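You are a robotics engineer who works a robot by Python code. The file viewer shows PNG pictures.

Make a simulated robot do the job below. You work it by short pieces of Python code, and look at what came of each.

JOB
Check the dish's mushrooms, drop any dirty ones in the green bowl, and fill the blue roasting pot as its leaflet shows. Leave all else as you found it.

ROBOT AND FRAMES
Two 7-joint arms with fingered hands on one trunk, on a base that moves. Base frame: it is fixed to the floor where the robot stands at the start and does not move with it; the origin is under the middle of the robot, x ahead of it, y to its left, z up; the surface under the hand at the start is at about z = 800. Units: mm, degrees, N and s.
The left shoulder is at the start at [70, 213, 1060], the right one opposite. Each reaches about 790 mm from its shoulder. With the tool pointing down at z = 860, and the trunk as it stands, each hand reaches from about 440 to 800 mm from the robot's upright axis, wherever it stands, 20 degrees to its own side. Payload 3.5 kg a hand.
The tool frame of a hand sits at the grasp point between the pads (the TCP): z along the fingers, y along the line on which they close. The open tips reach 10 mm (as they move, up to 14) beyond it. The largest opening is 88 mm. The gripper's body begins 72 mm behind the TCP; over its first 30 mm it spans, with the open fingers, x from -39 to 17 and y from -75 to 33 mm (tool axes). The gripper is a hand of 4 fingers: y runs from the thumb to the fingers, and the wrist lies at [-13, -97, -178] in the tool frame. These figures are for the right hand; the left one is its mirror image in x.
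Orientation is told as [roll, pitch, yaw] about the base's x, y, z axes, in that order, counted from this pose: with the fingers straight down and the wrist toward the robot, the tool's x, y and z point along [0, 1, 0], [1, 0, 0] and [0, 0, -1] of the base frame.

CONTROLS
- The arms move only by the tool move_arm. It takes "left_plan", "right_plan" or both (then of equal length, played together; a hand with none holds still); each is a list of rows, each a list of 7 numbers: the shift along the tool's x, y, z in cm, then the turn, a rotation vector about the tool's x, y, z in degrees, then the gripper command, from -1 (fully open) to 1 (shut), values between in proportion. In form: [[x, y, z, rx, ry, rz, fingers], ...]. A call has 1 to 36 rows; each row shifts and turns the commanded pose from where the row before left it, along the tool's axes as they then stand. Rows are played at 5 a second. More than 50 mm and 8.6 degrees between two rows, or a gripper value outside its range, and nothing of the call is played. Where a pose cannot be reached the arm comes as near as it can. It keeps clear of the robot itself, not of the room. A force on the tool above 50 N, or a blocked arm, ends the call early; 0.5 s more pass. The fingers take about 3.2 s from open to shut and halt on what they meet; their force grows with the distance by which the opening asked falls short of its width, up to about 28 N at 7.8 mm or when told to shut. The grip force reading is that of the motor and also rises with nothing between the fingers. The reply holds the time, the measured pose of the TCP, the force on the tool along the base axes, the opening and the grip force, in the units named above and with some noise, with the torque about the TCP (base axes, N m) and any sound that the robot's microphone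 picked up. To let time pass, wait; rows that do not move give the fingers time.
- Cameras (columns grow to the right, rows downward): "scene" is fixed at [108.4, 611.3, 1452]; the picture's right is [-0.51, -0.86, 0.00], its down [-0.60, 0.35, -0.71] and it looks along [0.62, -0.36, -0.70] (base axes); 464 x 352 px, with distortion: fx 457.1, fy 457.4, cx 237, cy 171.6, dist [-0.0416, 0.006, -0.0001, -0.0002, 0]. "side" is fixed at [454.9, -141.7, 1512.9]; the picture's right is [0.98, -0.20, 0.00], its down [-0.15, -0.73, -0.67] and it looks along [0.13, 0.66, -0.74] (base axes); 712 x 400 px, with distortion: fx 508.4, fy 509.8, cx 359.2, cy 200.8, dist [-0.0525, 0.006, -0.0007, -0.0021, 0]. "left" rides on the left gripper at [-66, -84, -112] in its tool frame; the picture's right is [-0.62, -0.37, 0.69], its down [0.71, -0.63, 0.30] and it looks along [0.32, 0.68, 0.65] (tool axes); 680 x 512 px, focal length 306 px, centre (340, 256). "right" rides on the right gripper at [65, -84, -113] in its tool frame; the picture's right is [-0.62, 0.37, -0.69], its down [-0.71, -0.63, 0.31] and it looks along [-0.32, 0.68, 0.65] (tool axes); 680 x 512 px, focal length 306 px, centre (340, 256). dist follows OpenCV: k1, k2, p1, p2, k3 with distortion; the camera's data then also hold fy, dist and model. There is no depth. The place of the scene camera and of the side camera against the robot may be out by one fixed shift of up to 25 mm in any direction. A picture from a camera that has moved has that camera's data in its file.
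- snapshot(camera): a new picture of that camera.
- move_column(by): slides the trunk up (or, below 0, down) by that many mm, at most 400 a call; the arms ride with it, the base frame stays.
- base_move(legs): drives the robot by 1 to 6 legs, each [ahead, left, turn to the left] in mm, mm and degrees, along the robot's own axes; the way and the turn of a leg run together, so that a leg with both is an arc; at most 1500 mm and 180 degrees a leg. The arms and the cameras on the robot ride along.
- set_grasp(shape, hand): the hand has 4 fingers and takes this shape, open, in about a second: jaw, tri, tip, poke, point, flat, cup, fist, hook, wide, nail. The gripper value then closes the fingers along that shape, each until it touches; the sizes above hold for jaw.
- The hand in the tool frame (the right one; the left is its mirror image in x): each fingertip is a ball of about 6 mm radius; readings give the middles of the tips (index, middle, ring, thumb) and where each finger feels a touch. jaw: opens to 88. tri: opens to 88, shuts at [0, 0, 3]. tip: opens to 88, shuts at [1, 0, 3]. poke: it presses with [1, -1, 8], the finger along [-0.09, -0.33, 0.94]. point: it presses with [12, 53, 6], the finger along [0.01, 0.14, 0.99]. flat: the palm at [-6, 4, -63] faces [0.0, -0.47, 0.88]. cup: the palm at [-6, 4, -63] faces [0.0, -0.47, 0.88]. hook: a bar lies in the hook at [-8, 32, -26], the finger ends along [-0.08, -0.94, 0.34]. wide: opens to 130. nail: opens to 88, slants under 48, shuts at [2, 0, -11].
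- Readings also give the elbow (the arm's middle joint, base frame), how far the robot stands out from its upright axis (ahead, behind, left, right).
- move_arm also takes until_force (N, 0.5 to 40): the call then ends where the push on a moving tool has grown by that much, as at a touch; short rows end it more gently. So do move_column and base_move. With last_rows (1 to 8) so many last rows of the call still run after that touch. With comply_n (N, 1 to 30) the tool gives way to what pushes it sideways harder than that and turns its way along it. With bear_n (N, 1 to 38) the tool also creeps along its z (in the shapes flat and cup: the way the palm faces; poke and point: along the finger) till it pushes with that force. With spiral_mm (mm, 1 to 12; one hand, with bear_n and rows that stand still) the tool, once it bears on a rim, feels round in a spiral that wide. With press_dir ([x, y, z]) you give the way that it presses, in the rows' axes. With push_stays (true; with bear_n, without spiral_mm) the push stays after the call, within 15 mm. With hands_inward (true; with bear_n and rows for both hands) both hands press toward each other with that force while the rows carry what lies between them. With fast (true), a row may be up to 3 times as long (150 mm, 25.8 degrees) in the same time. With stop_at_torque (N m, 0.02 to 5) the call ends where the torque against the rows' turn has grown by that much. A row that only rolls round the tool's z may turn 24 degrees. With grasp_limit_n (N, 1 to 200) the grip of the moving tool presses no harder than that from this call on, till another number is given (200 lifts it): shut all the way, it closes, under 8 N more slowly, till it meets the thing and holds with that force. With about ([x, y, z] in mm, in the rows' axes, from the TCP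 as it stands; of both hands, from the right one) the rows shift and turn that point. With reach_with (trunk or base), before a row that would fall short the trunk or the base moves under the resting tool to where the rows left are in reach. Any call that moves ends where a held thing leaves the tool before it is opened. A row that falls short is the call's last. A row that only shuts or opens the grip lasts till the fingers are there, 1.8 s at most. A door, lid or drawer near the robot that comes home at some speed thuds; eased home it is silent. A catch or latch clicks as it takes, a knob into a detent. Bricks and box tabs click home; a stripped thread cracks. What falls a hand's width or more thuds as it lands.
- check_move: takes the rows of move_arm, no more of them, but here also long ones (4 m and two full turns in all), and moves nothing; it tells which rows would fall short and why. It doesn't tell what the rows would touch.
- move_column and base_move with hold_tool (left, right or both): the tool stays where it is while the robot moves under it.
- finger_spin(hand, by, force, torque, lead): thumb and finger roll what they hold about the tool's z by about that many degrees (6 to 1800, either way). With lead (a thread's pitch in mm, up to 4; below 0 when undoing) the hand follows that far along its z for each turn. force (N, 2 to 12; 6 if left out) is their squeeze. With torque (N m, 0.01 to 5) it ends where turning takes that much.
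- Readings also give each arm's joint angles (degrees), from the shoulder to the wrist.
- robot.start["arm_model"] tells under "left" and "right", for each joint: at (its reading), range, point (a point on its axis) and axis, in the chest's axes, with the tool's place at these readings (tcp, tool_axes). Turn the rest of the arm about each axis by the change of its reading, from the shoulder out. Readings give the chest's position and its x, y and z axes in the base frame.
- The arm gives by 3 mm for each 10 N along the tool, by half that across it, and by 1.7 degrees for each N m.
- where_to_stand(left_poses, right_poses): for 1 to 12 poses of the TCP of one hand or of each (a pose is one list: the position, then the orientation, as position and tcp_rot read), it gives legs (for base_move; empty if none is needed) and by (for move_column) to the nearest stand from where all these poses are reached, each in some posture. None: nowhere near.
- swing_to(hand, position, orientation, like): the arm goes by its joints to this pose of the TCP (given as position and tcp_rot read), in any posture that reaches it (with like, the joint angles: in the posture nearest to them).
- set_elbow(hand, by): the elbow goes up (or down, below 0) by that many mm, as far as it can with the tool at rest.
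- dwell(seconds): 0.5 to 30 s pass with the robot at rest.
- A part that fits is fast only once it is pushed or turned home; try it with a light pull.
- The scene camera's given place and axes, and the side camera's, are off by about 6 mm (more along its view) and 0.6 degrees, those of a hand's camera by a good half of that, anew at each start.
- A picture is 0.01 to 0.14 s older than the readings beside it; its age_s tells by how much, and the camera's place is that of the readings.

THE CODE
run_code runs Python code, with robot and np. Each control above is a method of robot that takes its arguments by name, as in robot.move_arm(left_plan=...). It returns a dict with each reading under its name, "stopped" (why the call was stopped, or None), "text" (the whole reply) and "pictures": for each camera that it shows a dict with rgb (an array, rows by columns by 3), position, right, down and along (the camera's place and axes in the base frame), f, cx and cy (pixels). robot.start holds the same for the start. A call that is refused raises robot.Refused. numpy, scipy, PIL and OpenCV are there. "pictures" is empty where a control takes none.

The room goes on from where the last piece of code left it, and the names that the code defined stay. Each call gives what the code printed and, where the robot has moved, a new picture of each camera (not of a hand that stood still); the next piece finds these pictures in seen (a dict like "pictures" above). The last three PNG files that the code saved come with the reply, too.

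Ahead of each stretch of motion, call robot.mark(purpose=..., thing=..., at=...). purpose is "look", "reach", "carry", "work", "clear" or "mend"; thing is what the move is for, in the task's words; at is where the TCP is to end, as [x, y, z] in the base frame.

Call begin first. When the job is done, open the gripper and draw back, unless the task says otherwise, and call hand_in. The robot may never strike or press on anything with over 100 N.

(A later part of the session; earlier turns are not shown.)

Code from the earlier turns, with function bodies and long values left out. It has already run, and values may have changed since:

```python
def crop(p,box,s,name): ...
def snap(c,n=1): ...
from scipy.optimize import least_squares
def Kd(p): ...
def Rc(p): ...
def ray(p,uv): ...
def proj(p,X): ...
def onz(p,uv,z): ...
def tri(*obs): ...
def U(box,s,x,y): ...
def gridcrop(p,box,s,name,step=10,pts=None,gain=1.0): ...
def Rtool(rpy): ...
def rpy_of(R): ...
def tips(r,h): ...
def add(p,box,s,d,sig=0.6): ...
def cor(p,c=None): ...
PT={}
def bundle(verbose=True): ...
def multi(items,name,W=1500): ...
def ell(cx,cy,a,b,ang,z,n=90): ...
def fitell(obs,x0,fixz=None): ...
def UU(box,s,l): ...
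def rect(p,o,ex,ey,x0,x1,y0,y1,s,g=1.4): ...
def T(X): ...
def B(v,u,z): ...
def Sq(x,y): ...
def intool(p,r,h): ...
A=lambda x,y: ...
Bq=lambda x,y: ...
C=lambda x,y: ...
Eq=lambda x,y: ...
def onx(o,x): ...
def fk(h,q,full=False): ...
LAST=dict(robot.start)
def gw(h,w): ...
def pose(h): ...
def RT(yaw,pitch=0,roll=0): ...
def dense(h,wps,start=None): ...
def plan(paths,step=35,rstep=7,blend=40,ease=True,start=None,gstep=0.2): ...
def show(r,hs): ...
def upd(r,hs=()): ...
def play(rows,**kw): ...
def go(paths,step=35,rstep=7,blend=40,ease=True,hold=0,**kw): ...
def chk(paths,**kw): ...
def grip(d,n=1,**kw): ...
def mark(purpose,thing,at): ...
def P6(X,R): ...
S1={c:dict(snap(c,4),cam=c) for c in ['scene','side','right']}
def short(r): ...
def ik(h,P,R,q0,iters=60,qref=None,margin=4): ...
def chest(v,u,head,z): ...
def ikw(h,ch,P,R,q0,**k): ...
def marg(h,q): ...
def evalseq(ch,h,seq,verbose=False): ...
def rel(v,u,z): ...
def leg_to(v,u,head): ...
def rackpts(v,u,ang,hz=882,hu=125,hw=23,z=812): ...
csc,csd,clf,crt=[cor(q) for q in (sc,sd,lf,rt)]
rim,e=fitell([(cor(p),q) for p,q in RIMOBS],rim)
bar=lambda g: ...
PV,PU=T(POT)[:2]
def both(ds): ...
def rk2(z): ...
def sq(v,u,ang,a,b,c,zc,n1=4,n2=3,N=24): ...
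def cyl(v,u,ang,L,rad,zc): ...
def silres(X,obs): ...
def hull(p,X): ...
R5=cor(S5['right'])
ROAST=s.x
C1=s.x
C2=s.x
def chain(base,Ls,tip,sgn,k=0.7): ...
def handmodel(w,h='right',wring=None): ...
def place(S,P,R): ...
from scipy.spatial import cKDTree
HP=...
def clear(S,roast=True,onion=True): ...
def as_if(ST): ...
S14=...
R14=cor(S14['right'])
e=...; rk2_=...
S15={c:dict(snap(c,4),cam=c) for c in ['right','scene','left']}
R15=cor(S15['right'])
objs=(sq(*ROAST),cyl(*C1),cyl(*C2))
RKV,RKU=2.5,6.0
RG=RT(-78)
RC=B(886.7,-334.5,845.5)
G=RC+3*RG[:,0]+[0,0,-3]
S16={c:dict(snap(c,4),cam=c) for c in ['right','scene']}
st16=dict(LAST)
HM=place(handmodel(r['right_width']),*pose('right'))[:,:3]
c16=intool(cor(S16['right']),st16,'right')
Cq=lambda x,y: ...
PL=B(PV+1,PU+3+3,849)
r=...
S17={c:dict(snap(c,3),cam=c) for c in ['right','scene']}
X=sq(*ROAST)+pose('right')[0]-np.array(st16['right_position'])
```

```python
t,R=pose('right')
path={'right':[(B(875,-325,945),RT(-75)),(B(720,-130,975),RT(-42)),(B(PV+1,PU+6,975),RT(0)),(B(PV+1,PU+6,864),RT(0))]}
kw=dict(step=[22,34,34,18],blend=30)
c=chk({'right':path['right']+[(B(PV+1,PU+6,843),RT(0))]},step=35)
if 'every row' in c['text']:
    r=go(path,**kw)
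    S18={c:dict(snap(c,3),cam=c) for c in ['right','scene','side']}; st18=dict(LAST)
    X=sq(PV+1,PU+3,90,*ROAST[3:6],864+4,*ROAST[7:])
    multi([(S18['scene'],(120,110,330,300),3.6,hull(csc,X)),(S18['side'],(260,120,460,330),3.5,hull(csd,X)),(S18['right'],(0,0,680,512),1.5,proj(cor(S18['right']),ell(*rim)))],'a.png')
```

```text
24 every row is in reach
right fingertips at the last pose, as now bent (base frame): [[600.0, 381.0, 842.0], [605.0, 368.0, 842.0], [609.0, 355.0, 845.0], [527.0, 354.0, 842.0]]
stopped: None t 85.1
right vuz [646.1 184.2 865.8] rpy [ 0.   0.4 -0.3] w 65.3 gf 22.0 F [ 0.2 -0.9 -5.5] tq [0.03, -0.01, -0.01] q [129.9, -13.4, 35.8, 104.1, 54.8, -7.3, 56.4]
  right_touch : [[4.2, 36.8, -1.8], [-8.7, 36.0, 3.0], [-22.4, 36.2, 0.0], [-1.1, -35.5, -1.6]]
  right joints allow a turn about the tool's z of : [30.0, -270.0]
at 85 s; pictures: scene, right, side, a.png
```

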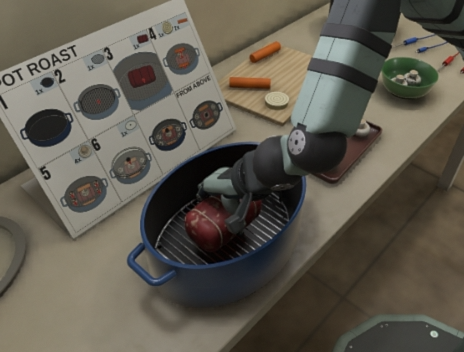

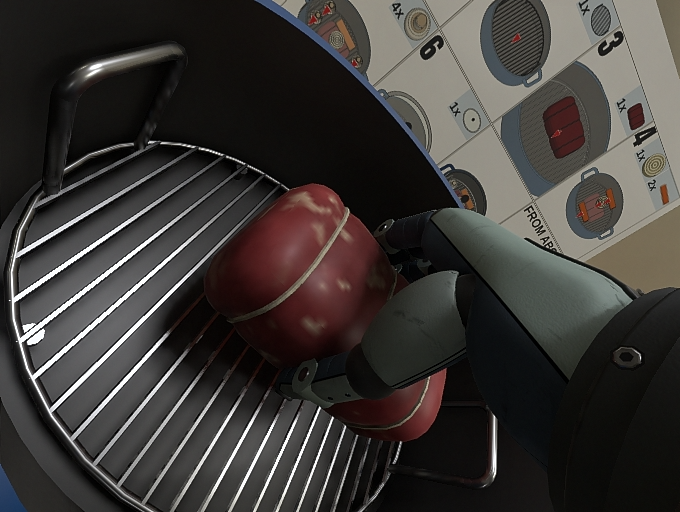

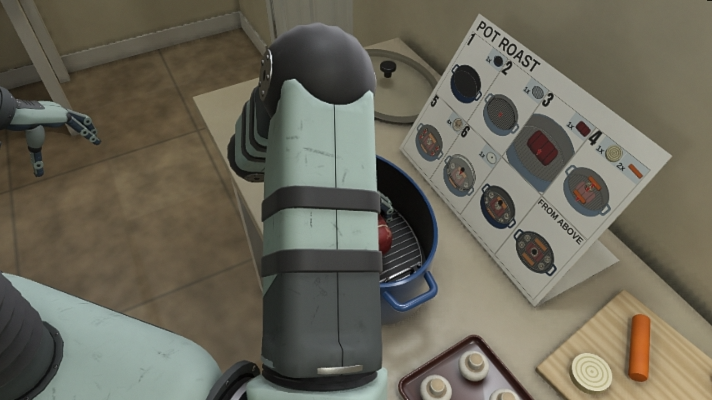

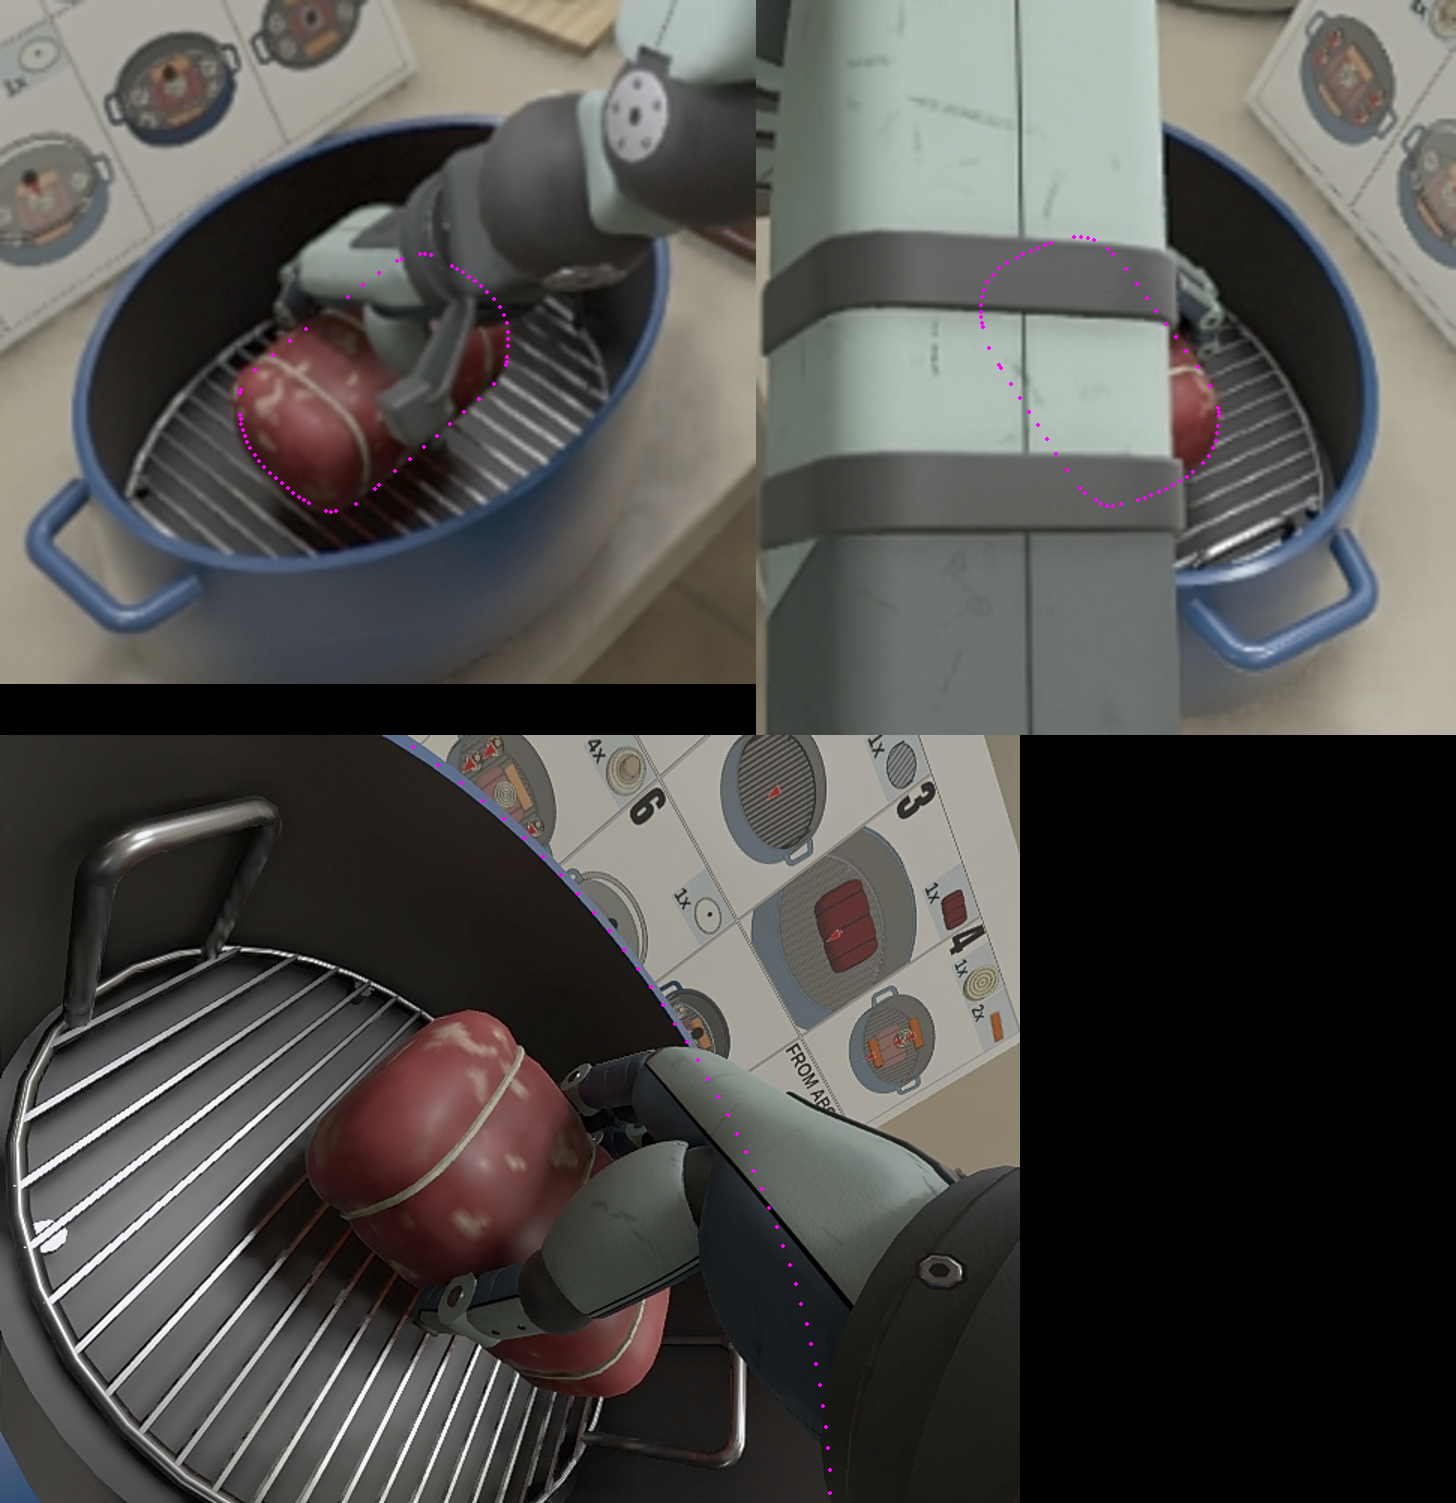

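```python
r=go({'right':[(B(PV+0.5,PU+5,840),RT(0))]},step=4,until_force=4,ease=False)
print(r['right_ft_force'])
if r['stopped'] and r['right_position'][2]<853:
    ZR=r['right_position'][2]; RPOS=T(pose('right')[0])
    mark('clear','roast',B(PV,PU+5,950))
    r=grip({'right':94})
```

```text
stopped: stopped in row 7 (right hand): the force on the tool changed by as much as was asked; the commanded pose now lies on the row's line, as far along as the tool got t 87.1
right vuz [646.6 181.2 846.3] rpy [ 0.  -0.2 -0.3] w 65.0 gf 22.3 F [-0.1 -0.2 -5.1] tq [-0.02, 0.03, 0.03] q [125.0, -12.2, 37.1, 103.4, 58.4, -3.0, 56.8]
  right_touch : [[5.0, 37.0, -0.9], [-8.1, 36.0, 3.2], [-23.3, 36.9, 0.2], [-1.4, -36.7, -2.0]]
  right joints allow a turn about the tool's z of : [50.0, -270.0]
  stopped in row 7 (right hand) : the force on the tool changed by as much as was asked; the commanded pose now lies on the row's line, as far along as the tool got
[0.0, -0.2, -5.1]
stopped: None t 88.8
right vuz [645.  181.8 846.1] rpy [ 0.1 -0.3  0.3] w 93.6 gf 0.1 F [ 0.6 -0.3  1.9] tq [0.0, -0.01, -0.01] q [125.0, -12.2, 37.0, 103.5, 58.2, -2.8, 56.4]
  left_mean force : [0.05, -0.07, 0.03]
  right_mean force : [0.19, -0.06, -0.99]
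  right joints allow a turn about the tool's z of : [50.0, -270.0]
at 89 s; pictures: scene, right, side
```

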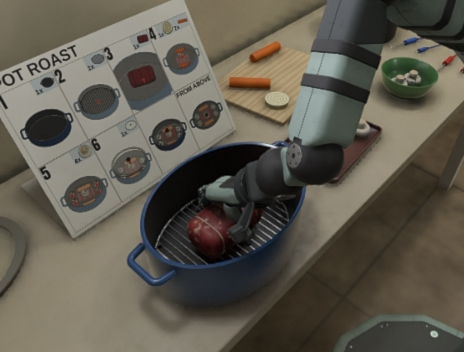

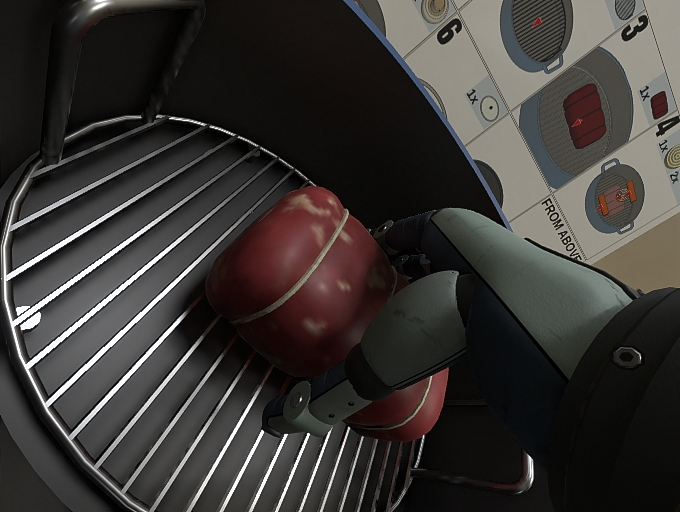

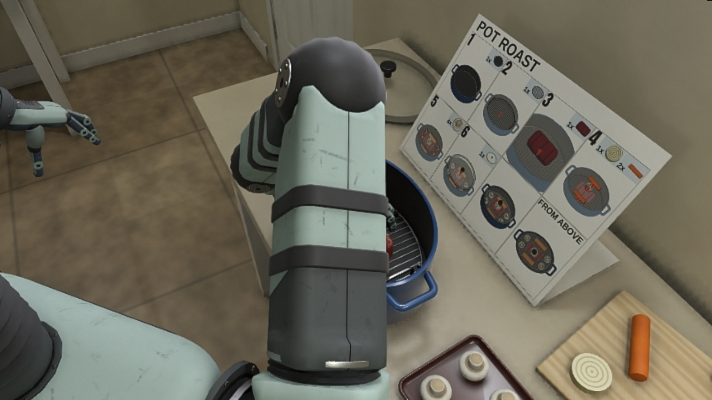

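```python
ON=PT['on'].copy(); RG=RT(28)
G=np.array([ON[0],ON[1],824])+2*RG[:,0]
t,R=pose('right')
path={'right':[([t[0],t[1],955],R,94),(B(720,-60,955),RT(15),84),(G+[0,0,85],RG,76),(G+[0,0,22],RG,76)]}
c=chk({'right':path['right']+[(G,RG)]})
if 'every row' in c['text']:
    mark('reach','onion slice',G)
    r=go(path,step=[26,42,40,22],blend=30)
    S19={c:dict(snap(c,4),cam=c) for c in ['right','scene','side']}; st19=dict(LAST); R19=cor(S19['right'])
    X=sq(PV+1,PU+2,90,*ROAST[3:6],850.5,*ROAST[7:])
    multi([(S19['scene'],(120,110,330,300),3.6,hull(csc,X)),(S19['side'],(260,120,460,310),3.5,hull(csd,X)),(R19,(180,130,480,400),3,np.r_[proj(R19,ell(ON[0],ON[1],28.3,28.3,0,ON[2],30)),proj(R19,[ON]),hull(R19,cyl(*C1))])],'a.png')
```

```text
19 right hand would fall short: row 14, 15, 16 (row 14: joint 1, 5 at its end (1 is at the shoulder); short by 35.0 mm and 3.0 degrees; another posture of the arm reaches the last pose; with reach_with the robot looks for a place from which the rows are in reach)
right fingertips at the last pose, as now bent (base frame): [[877.0, 109.0, 822.0], [887.0, 99.0, 822.0], [898.0, 90.0, 824.0], [806.0, 31.0, 824.0]]
at 89 s; pictures: scene, side
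```

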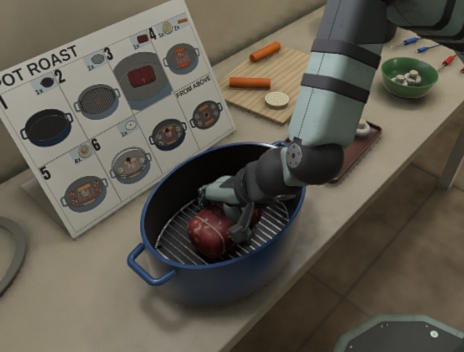

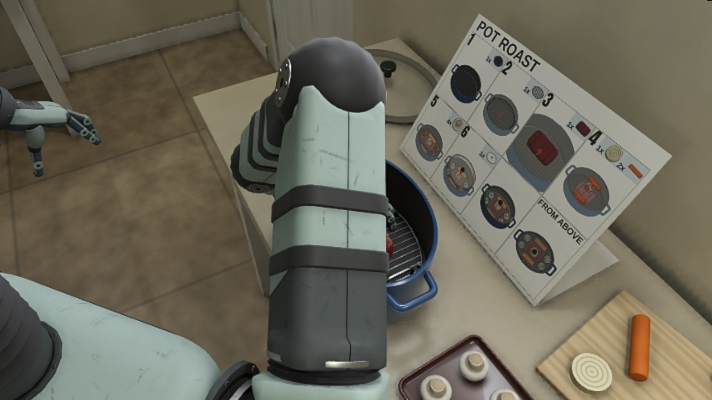

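```python
def ok(paths,**kw):
    rows,_=plan(paths,**kw)
    try: r=robot.check_move(**{h+'_plan':v for h,v in rows.items()})
    except robot.Refused as e: return 'refused '+str(e)[:100]
    return str(len(next(iter(rows.values()))))+' '+r['text'].split('\n')[0][:170]
t,R=pose('right')
for yaw,vy,via in [(28,35,(760,-20,945)),(40,45,(750,0,945)),(55,50,(740,-20,945)),(28,15,(780,-60,935)),(-50,-30,(730,-60,950))]:
    RG=RT(yaw); G=np.array([ON[0],ON[1],824])+2*RG[:,0]
    print(yaw,vy,via,ok({'right':[([t[0],t[1],945],R,94),(B(*via),RT(vy),84),(G+[0,0,60],RG,76),(G,RG,76)]}))
x,y,hd=LAST['robot x, y, heading']; chn=(np.array(LAST['chest position']),np.array(LAST['chest axes']).T)
for yaw in(-50,0,28,55,80):
    for q0 in([130,20,0,100,40,-10,40],[120,90,45,100,40,0,-90]):
        print(yaw,ikw('right',chn,B(827,-183,870),RT(yaw),q0))
```

```text
28 35 (760, -20, 945) 18 every row is in reach
40 45 (750, 0, 945) 18 every row is in reach
55 50 (740, -20, 945) 19 every row is in reach
28 15 (780, -60, 935) 18 every row is in reach
-50 -30 (730, -60, 950) 18 every row is in reach
-50 (array([139.3,  19.4, -13.5, 115.7,  39.4,  -3.3,  60.3]), np.float64(1.8852829216231156e-13), np.float64(0.19111438655634871))
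-50 (array([140.6,  26.8,  -6.9, 114.9,  49.2,  -1.1,  57.1]), np.float64(3.683874580478835e-13), np.float64(0.19111438655253457))
0 (array([138.7,  13.2, -44.6, 124.7, -17.1,  21.4,   5.8]), np.float64(2.360884497795176e-13), np.float64(0.191114295338135))
0 (array([105.5,  94.4,  77.3, 121.1,  77.9,  33.8, -25.5]), np.float64(2.477747184196161e-13), np.float64(0.191114295338135))
28 (array([135.3,  20.3, -56.6, 118.5, -47. ,  14.4, -30.5]), np.float64(1.1368683772161603e-13), np.float64(0.19111418931349825))
28 (array([103.7, 104.4,  79.1, 117.4,  59.6,  17.8, -68.3]), np.float64(3.06111178766429e-13), np.float64(0.19111418930968416))
55 (array([138.3,  31. , -56.6, 107.6, -54.7,  -4.3, -55. ]), np.float64(2.3437142008433856e-13), np.float64(0.1911141883142011))
55 (array([103.5, 104.2,  79.2, 107.3,  56.6,  -3.6, -98.9]), np.float64(1.8852829216231156e-13), np.float64(0.1911141883142011))
80 (array([140.2,  39.5, -51.5,  95.2, -55.1, -25.3, -70.8]), np.float64(3.3266757983254893e-13), np.float64(0.19111429065440885))
80 (array([ 102.7,   97.5,   79.5,   93.8,   62.9,  -22.1, -125.8]), np.float64(1.8198773652309366e-13), np.float64(0.19111429065440885))
at 89 s; pictures: scene, side
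```

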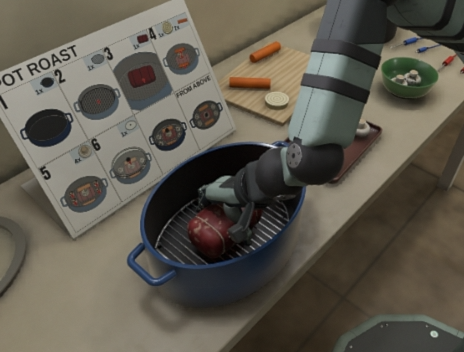

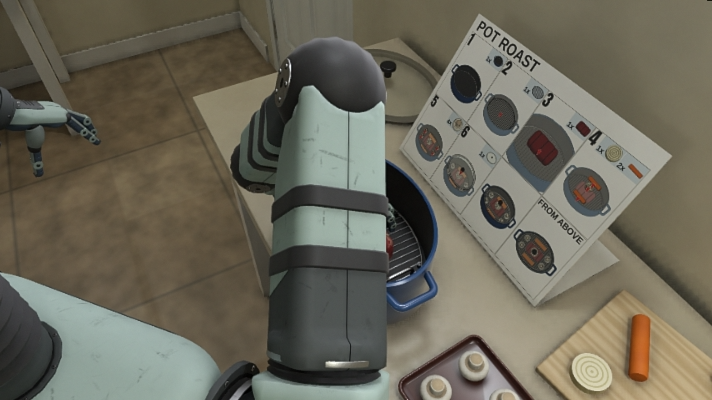

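```python
RG=RT(40); G=np.array([ON[0],ON[1],824])+2*RG[:,0]
t,R=pose('right')
path={'right':[([t[0],t[1],950],R,94),(B(750,0,948),RT(45),84),(G+[0,0,60],RG,76),(G+[0,0,22],RG,76)]}
kw=dict(step=[26,38,38,20],blend=28)
s=ok(path,**kw); print(s)
if 'every row' in s:
    mark('reach','onion slice',G)
    r=go(path,**kw)
    S19={c:dict(snap(c,4),cam=c) for c in ['right','scene','side']}; st19=dict(LAST); R19=cor(S19['right'])
    X=sq(PV+1,PU+2,90,*ROAST[3:6],850.5,*ROAST[7:])
    multi([(S19['scene'],(120,110,330,300),3.6,hull(csc,X)),(S19['side'],(260,120,460,310),3.5,hull(csd,X)),(R19,(180,130,480,400),3,np.r_[proj(R19,ell(ON[0],ON[1],28.3,28.3,0,ON[2],30)),proj(R19,[ON]),hull(R19,cyl(*C1))])],'a.png')
```

```text
19 every row is in reach
stopped: None t 93.9
right vuz [ 826.  -182.6  845.3] rpy [ 0.1  0.1 39.8] w 75.9 gf 0.0 F [-0.2 -0.8  1. ] tq [-0.04, 0.01, -0.02] q [142.3, 113.1, 50.5, 111.9, 68.4, 16.2, -89.9]
  right joints allow a turn about the tool's z of : [270.0, -190.0]
at 94 s; pictures: scene, right, side, a.png
```

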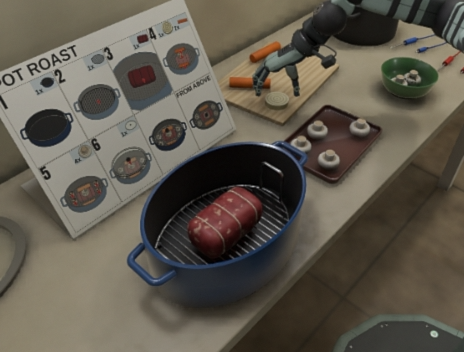

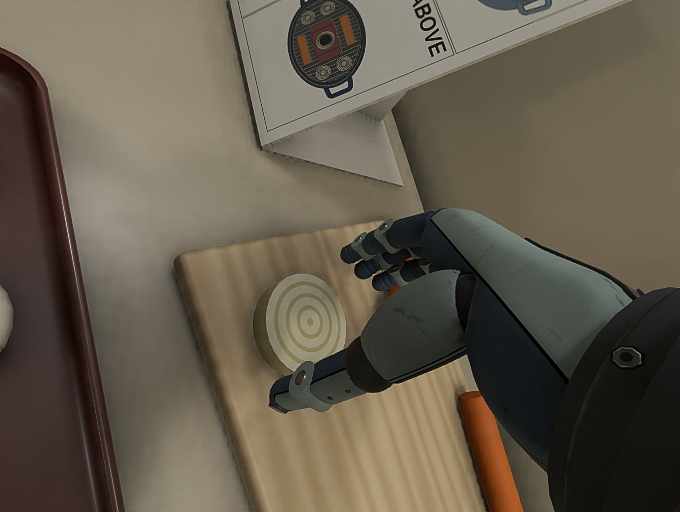

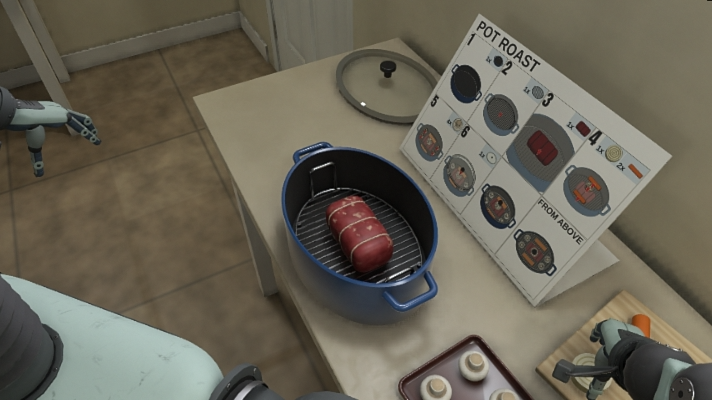

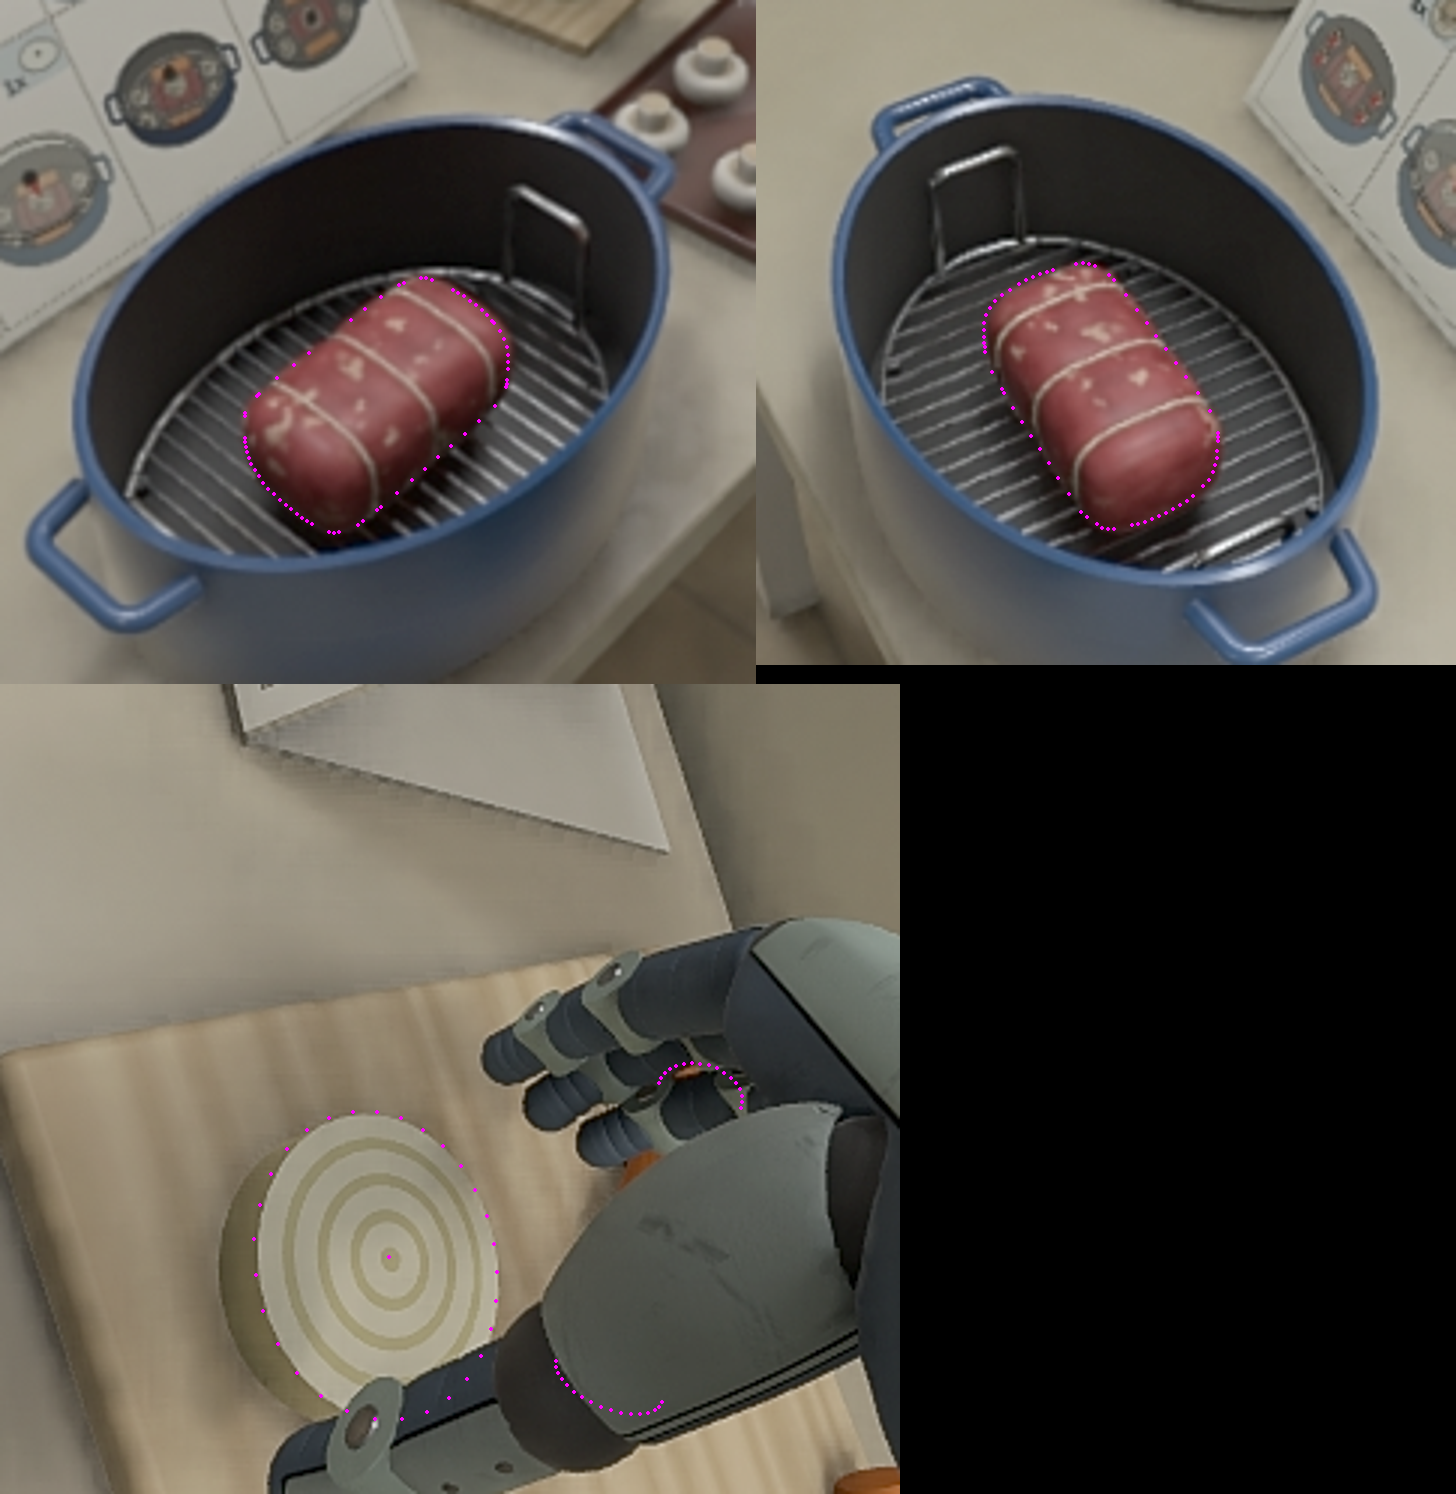

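```python
RTREE=cKDTree(T(sq(1,2,90,62,35.8,32,850.5,6,2.9,N=90)))
r=go({'right':[(G+[0,0,0.7],RG,70)]},step=5,until_force=3)
assert abs(r['right_position'][2]-824.5)<3
r=grip({'right':40},n=3,grasp_limit_n=8); print(r['right_fingertips'])
PO=B(PV+1,PU+2,894.5); RP=RT(55); PO=PO+2*RP[:,0]
tch=r.get('right_touch')
if tch and tch[3] is not None:
    mark('carry','onion slice',PO)
    t,R=pose('right'); ZON=t[2]
    r=go({'right':[(t+[0,0,20],R)]},step=10)
    path={'right':[(t+[0,0,70],RG),(B(755,-20,955),RT(47)),([PO[0],PO[1],950],RP),(PO+[0,0,10],RP)]}; kw=dict(step=[25,35,32,14],blend=28)
    print(ok(path,**kw))
```

```text
stopped: None t 95.6
right vuz [ 825.4 -180.9  825.2] rpy [ 0.1  0.1 39.9] w 69.6 gf 0.0 F [-1.2 -1.3  0.4] tq [-0.02, -0.02, 0.02] q [141.7, 114.1, 46.8, 111.0, 63.8, 17.3, -92.5]
  right joints allow a turn about the tool's z of : [270.0, -190.0]
stopped: None t 97.2
right vuz [ 825.5 -180.9  825.1] rpy [ 0.1  0.1 39.9] w 49.6 gf 8.1 F [-0.1 -0.4  0.4] tq [0.04, 0.02, 0.02] q [141.7, 114.1, 46.8, 111.0, 63.8, 17.3, -92.5]
  left_mean force : [-0.1, 0.08, -0.15]
  right_mean force : [0.17, 0.13, -0.05]
  right_touch : [[4.9, 27.9, 3.0], [-8.6, 28.4, 3.1], None, [-0.3, -25.3, 2.4]]
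  right joints allow a turn about the tool's z of : [270.0, -190.0]
[[4.3, 32.6, 3.9], [-9.3, 31.2, 2.9], [-23.0, 27.0, 0.6], [-0.4, -30.7, 1.5]]
stopped: None t 98.1
right vuz [ 825.9 -181.3  844.9] rpy [ 0.1  0.1 39.9] w 49.5 gf 7.9 F [-0.6 -0.  -0.8] tq [-0.03, 0.0, 0.02] q [141.6, 112.9, 50.7, 112.2, 67.8, 16.1, -89.6]
  right_touch : [[4.6, 27.3, 3.1], [-8.6, 28.4, 3.6], None, [0.1, -26.2, 2.2]]
  right joints allow a turn about the tool's z of : [270.0, -190.0]
19 every row is in reach
at 98 s; pictures: scene, right, side
```

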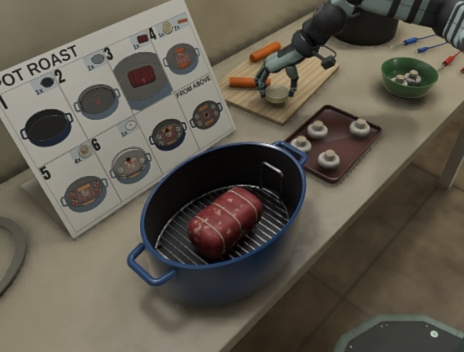

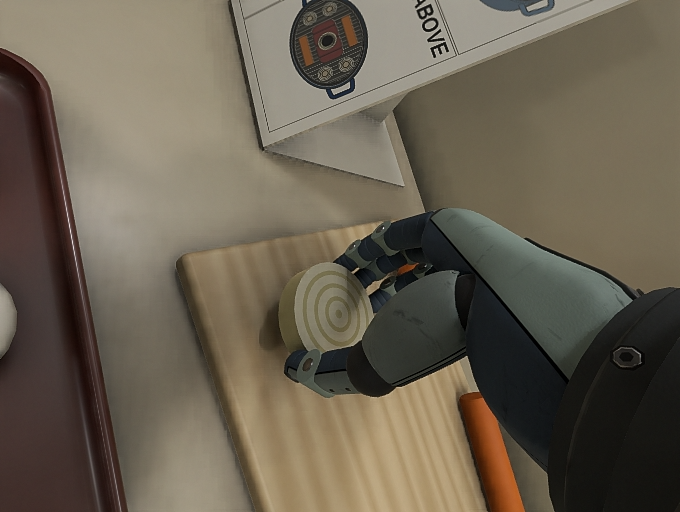

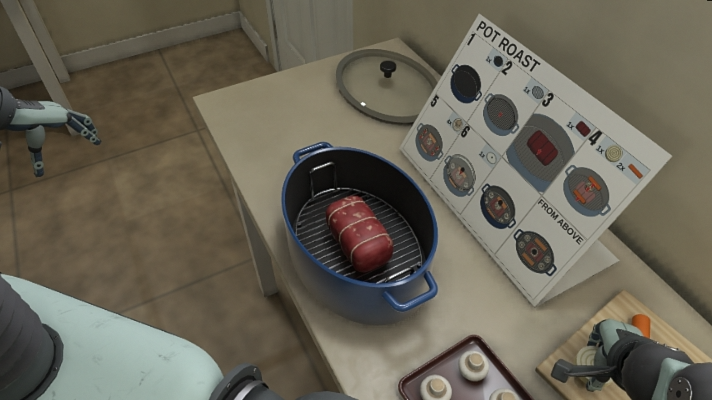

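```python
r=go(path,**kw)
assert not short(r) and r.get('right_touch')
r=go({'right':[(PO+[0,0,-7],RP)]},step=2.5,until_force=2,ease=False)
S20={c:dict(snap(c,3),cam=c) for c in ['right','scene','side']}; st20=dict(LAST)
c=B(PV+1,PU+2,0); X=ell(c[0],c[1],28.3,28.3,0,r['right_position'][2]+2,30)
multi([(S20['scene'],(170,150,290,270),6,proj(csc,X)),(S20['right'],(200,180,460,440),2.9,proj(cor(S20['right']),X))],'a.png')
```

```text
stopped: None t 103.0
right vuz [643.8 179.3 903.1] rpy [-0.2 -0.1 55.3] w 48.9 gf 8.0 F [ 1.7 -0.1 -0.3] tq [-0.02, 0.01, 0.0] q [118.9, 29.4, 61.0, 118.9, 55.4, 20.5, -17.2]
  right_touch : [[3.7, 27.4, 3.1], [-8.3, 27.0, 2.7], None, [0.5, -26.9, 2.2]]
  right joints allow a turn about the tool's z of : [100.0, -200.0]
stopped: stopped in row 7 (right hand): the force on the tool changed by as much as was asked; the commanded pose now lies on the row's line, as far along as the tool got t 105.2
right vuz [644.9 178.6 891.1] rpy [-0.2  0.  54.7] w 48.9 gf 7.7 F [ 0.4 -0.   0.5] tq [-0.01, 0.01, 0.03] q [116.6, 29.2, 61.0, 118.2, 55.3, 22.4, -17.5]
  right_touch : [[4.5, 27.5, 3.8], [-8.2, 27.9, 3.5], None, [0.1, -27.3, 2.0]]
  right joints allow a turn about the tool's z of : [100.0, -200.0]
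  stopped in row 7 (right hand) : the force on the tool changed by as much as was asked; the commanded pose now lies on the row's line, as far along as the tool got
at 105 s; pictures: scene, right, side, a.png
```

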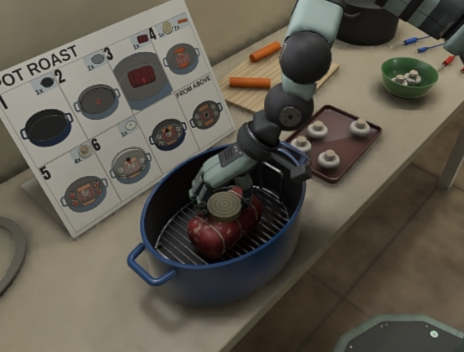

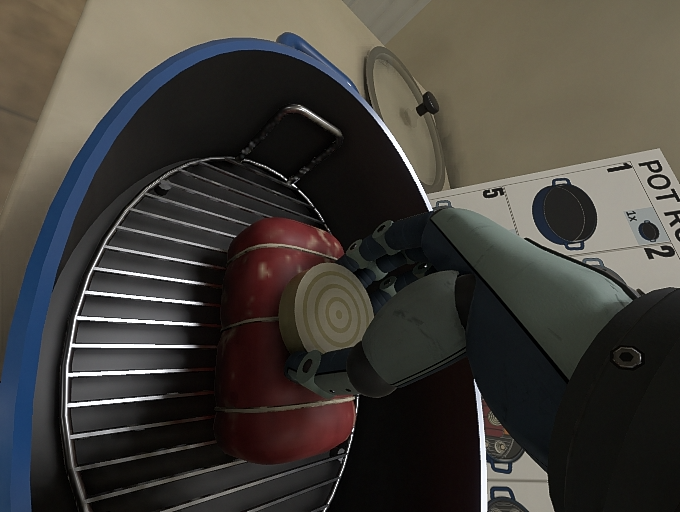

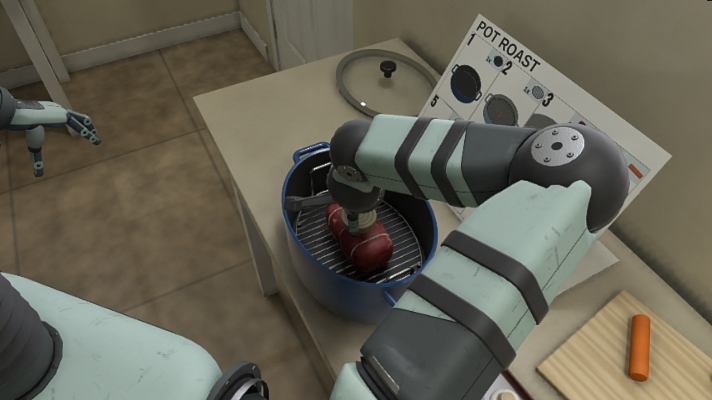

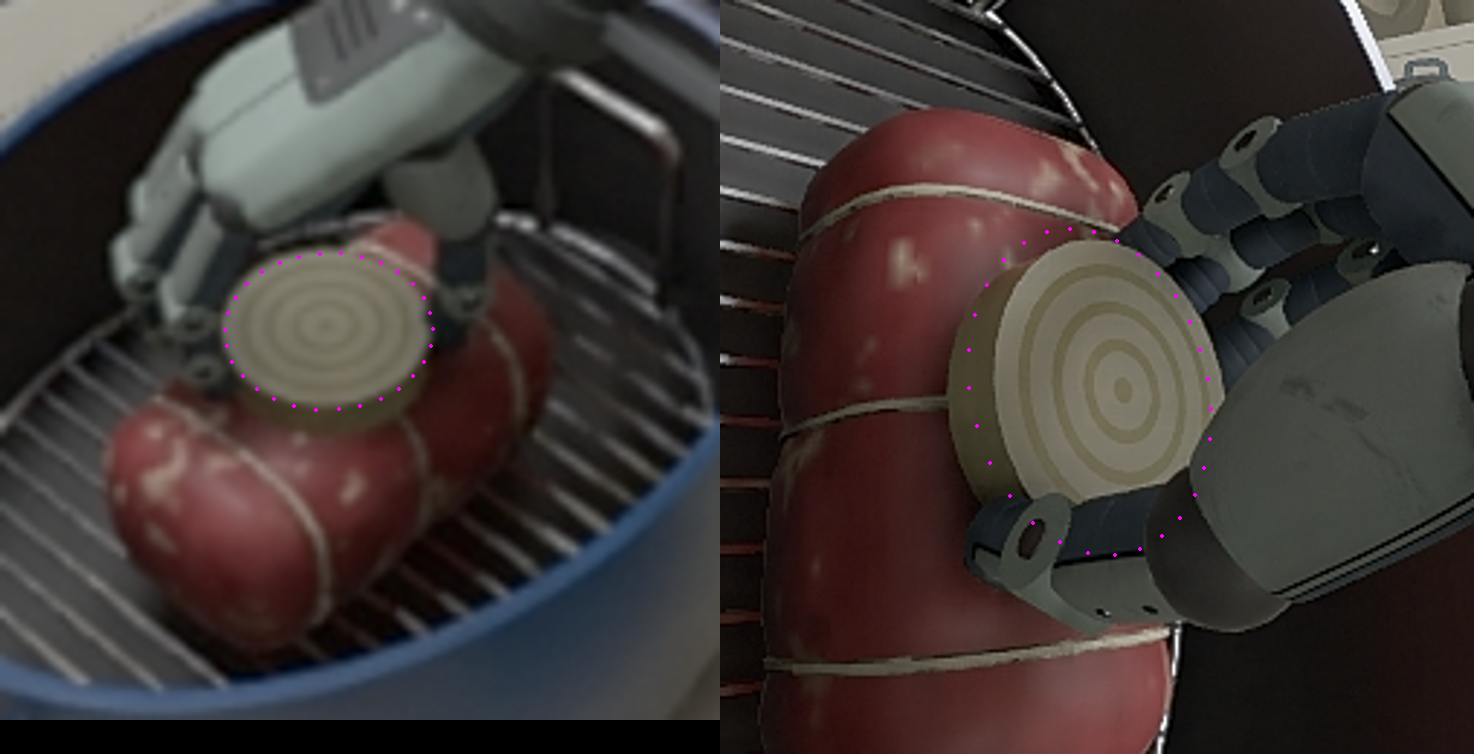

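```python
mark('clear','onion slice',pose('right')[0]+[0,0,55])
r=grip({'right':74})
R16=cor(S16['right'])
o1=[(R5,UU((0,0),5,[(180,20),(215,110),(320,166),(387,120),(360,30)])),(csd,UU((560,300),6,[(932-500,790-650),(912-500,1090-650),(975-500,1138-650),(1030-500,1100-650),(1041-500,790-650),(985-500,735-650)])),
     (csc,UU((215,25),5.5,[(830-750,312),(940-750,290),(1056-750,320),(940-750,345)])),(cor(S1['right']),UU((0,100),3.2,[(1073,75),(1110,40),(1138,55),(1176,290),(1140,318),(1103,290)])),
     (R14,UU((0,220),4.8,[(20,1138),(320,1128),(353,1150),(330,1245),(285,1335),(20,1372)]))]
s=least_squares(lambda x:silres(cyl(*x),o1),C1); C1=s.x; print('c1',C1,np.sqrt(np.mean(s.fun**2)))
o2=[(R5,UU((0,0),5,[(851,170),(873,120),(903,96),(970,155),(1200,368),(1263,433),(1240,472),(1212,499)])),
     (csc,UU((215,25),5.5,[(943-750,175),(962-750,205),(1020-750,124),(1040-750,167),(1085-750,92)])),(cor(S1['right']),UU((0,100),3.2,[(1284,293),(1325,265),(1360,308),(1305,332)])),
     (R15,UU((0,160),3.8,[(183,378),(215,445),(280,493),(550,377),(790,270),(800,225),(745,168),(480,258)])),(R14,UU((0,220),4.8,[(207,322),(245,392),(305,441),(865,176),(868,125),(810,70)]))]
s=least_squares(lambda x:silres(cyl(*x),o2),C2); C2=s.x; print('c2',C2,np.sqrt(np.mean(s.fun**2)))
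RG=RT(C1[2]); G=B(C1[0],C1[1],826)+2*RG[:,0]
t,R=pose('right')
path={'right':[([t[0],t[1],950],R,78),(B(770,-50,950),RT(46),105),(G+B(-25,-10,85),RG,116),(G+[0,0,28],RG,116)]}
kw=dict(step=[22,38,38,20],blend=28)
s=ok(path,**kw); print(s)
if 'every row' in s:
    mark('reach','first carrot',G)
    r=go(path,hold=1,**kw); print(r['right_fingertips'])
    S21={c:dict(snap(c,4),cam=c) for c in ['right','scene','side']}; st21=dict(LAST); R21=cor(S21['right'])
    multi([(S21['scene'],(160,150,300,280),5,None),(S21['side'],(590,270,712,400),5,hull(csd,cyl(*C1))),(R21,(200,180,460,480),3,hull(R21,cyl(*C1))),(S21['scene'],(200,10,310,120),5,hull(csc,cyl(*C1)))],'a.png')
```

```text
stopped: None t 106.7
right vuz [645.7 180.1 889.3] rpy [-0.1  0.  54.7] w 73.2 gf 0.1 F [ 0.3 -0.8 -0.6] tq [0.01, 0.02, 0.03] q [116.5, 29.2, 60.9, 118.2, 55.2, 22.6, -17.5]
  left_mean force : [-0.06, 0.0, 0.0]
  right_mean force : [-0.1, 0.17, 0.3]
  right joints allow a turn about the tool's z of : [100.0, -200.0]
c1 [ 917.4 -190.7   39.5   98.    12.3  826.9] 0.6174316550498034
c2 [ 984.7 -328.7   87.    99.    12.   827.4] 0.6323790611269562
19 every row is in reach
stopped: None t 111.4
right vuz [ 916.  -187.3  853.6] rpy [ 0.2 -0.2 39.4] w 115.9 gf 0.1 F [ 0.  -0.9  0.5] tq [-0.01, -0.01, 0.0] q [136.0, 94.1, 43.0, 88.7, 51.7, 1.5, -92.8]
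  right joints allow a turn about the tool's z of : [140.0, -100.0]
[[4.8, 62.8, -6.8], [-9.0, 63.5, -6.0], [-22.1, 64.1, -8.6], [-0.1, -64.1, -7.4]]
at 111 s; pictures: scene, right, side, a.png
```

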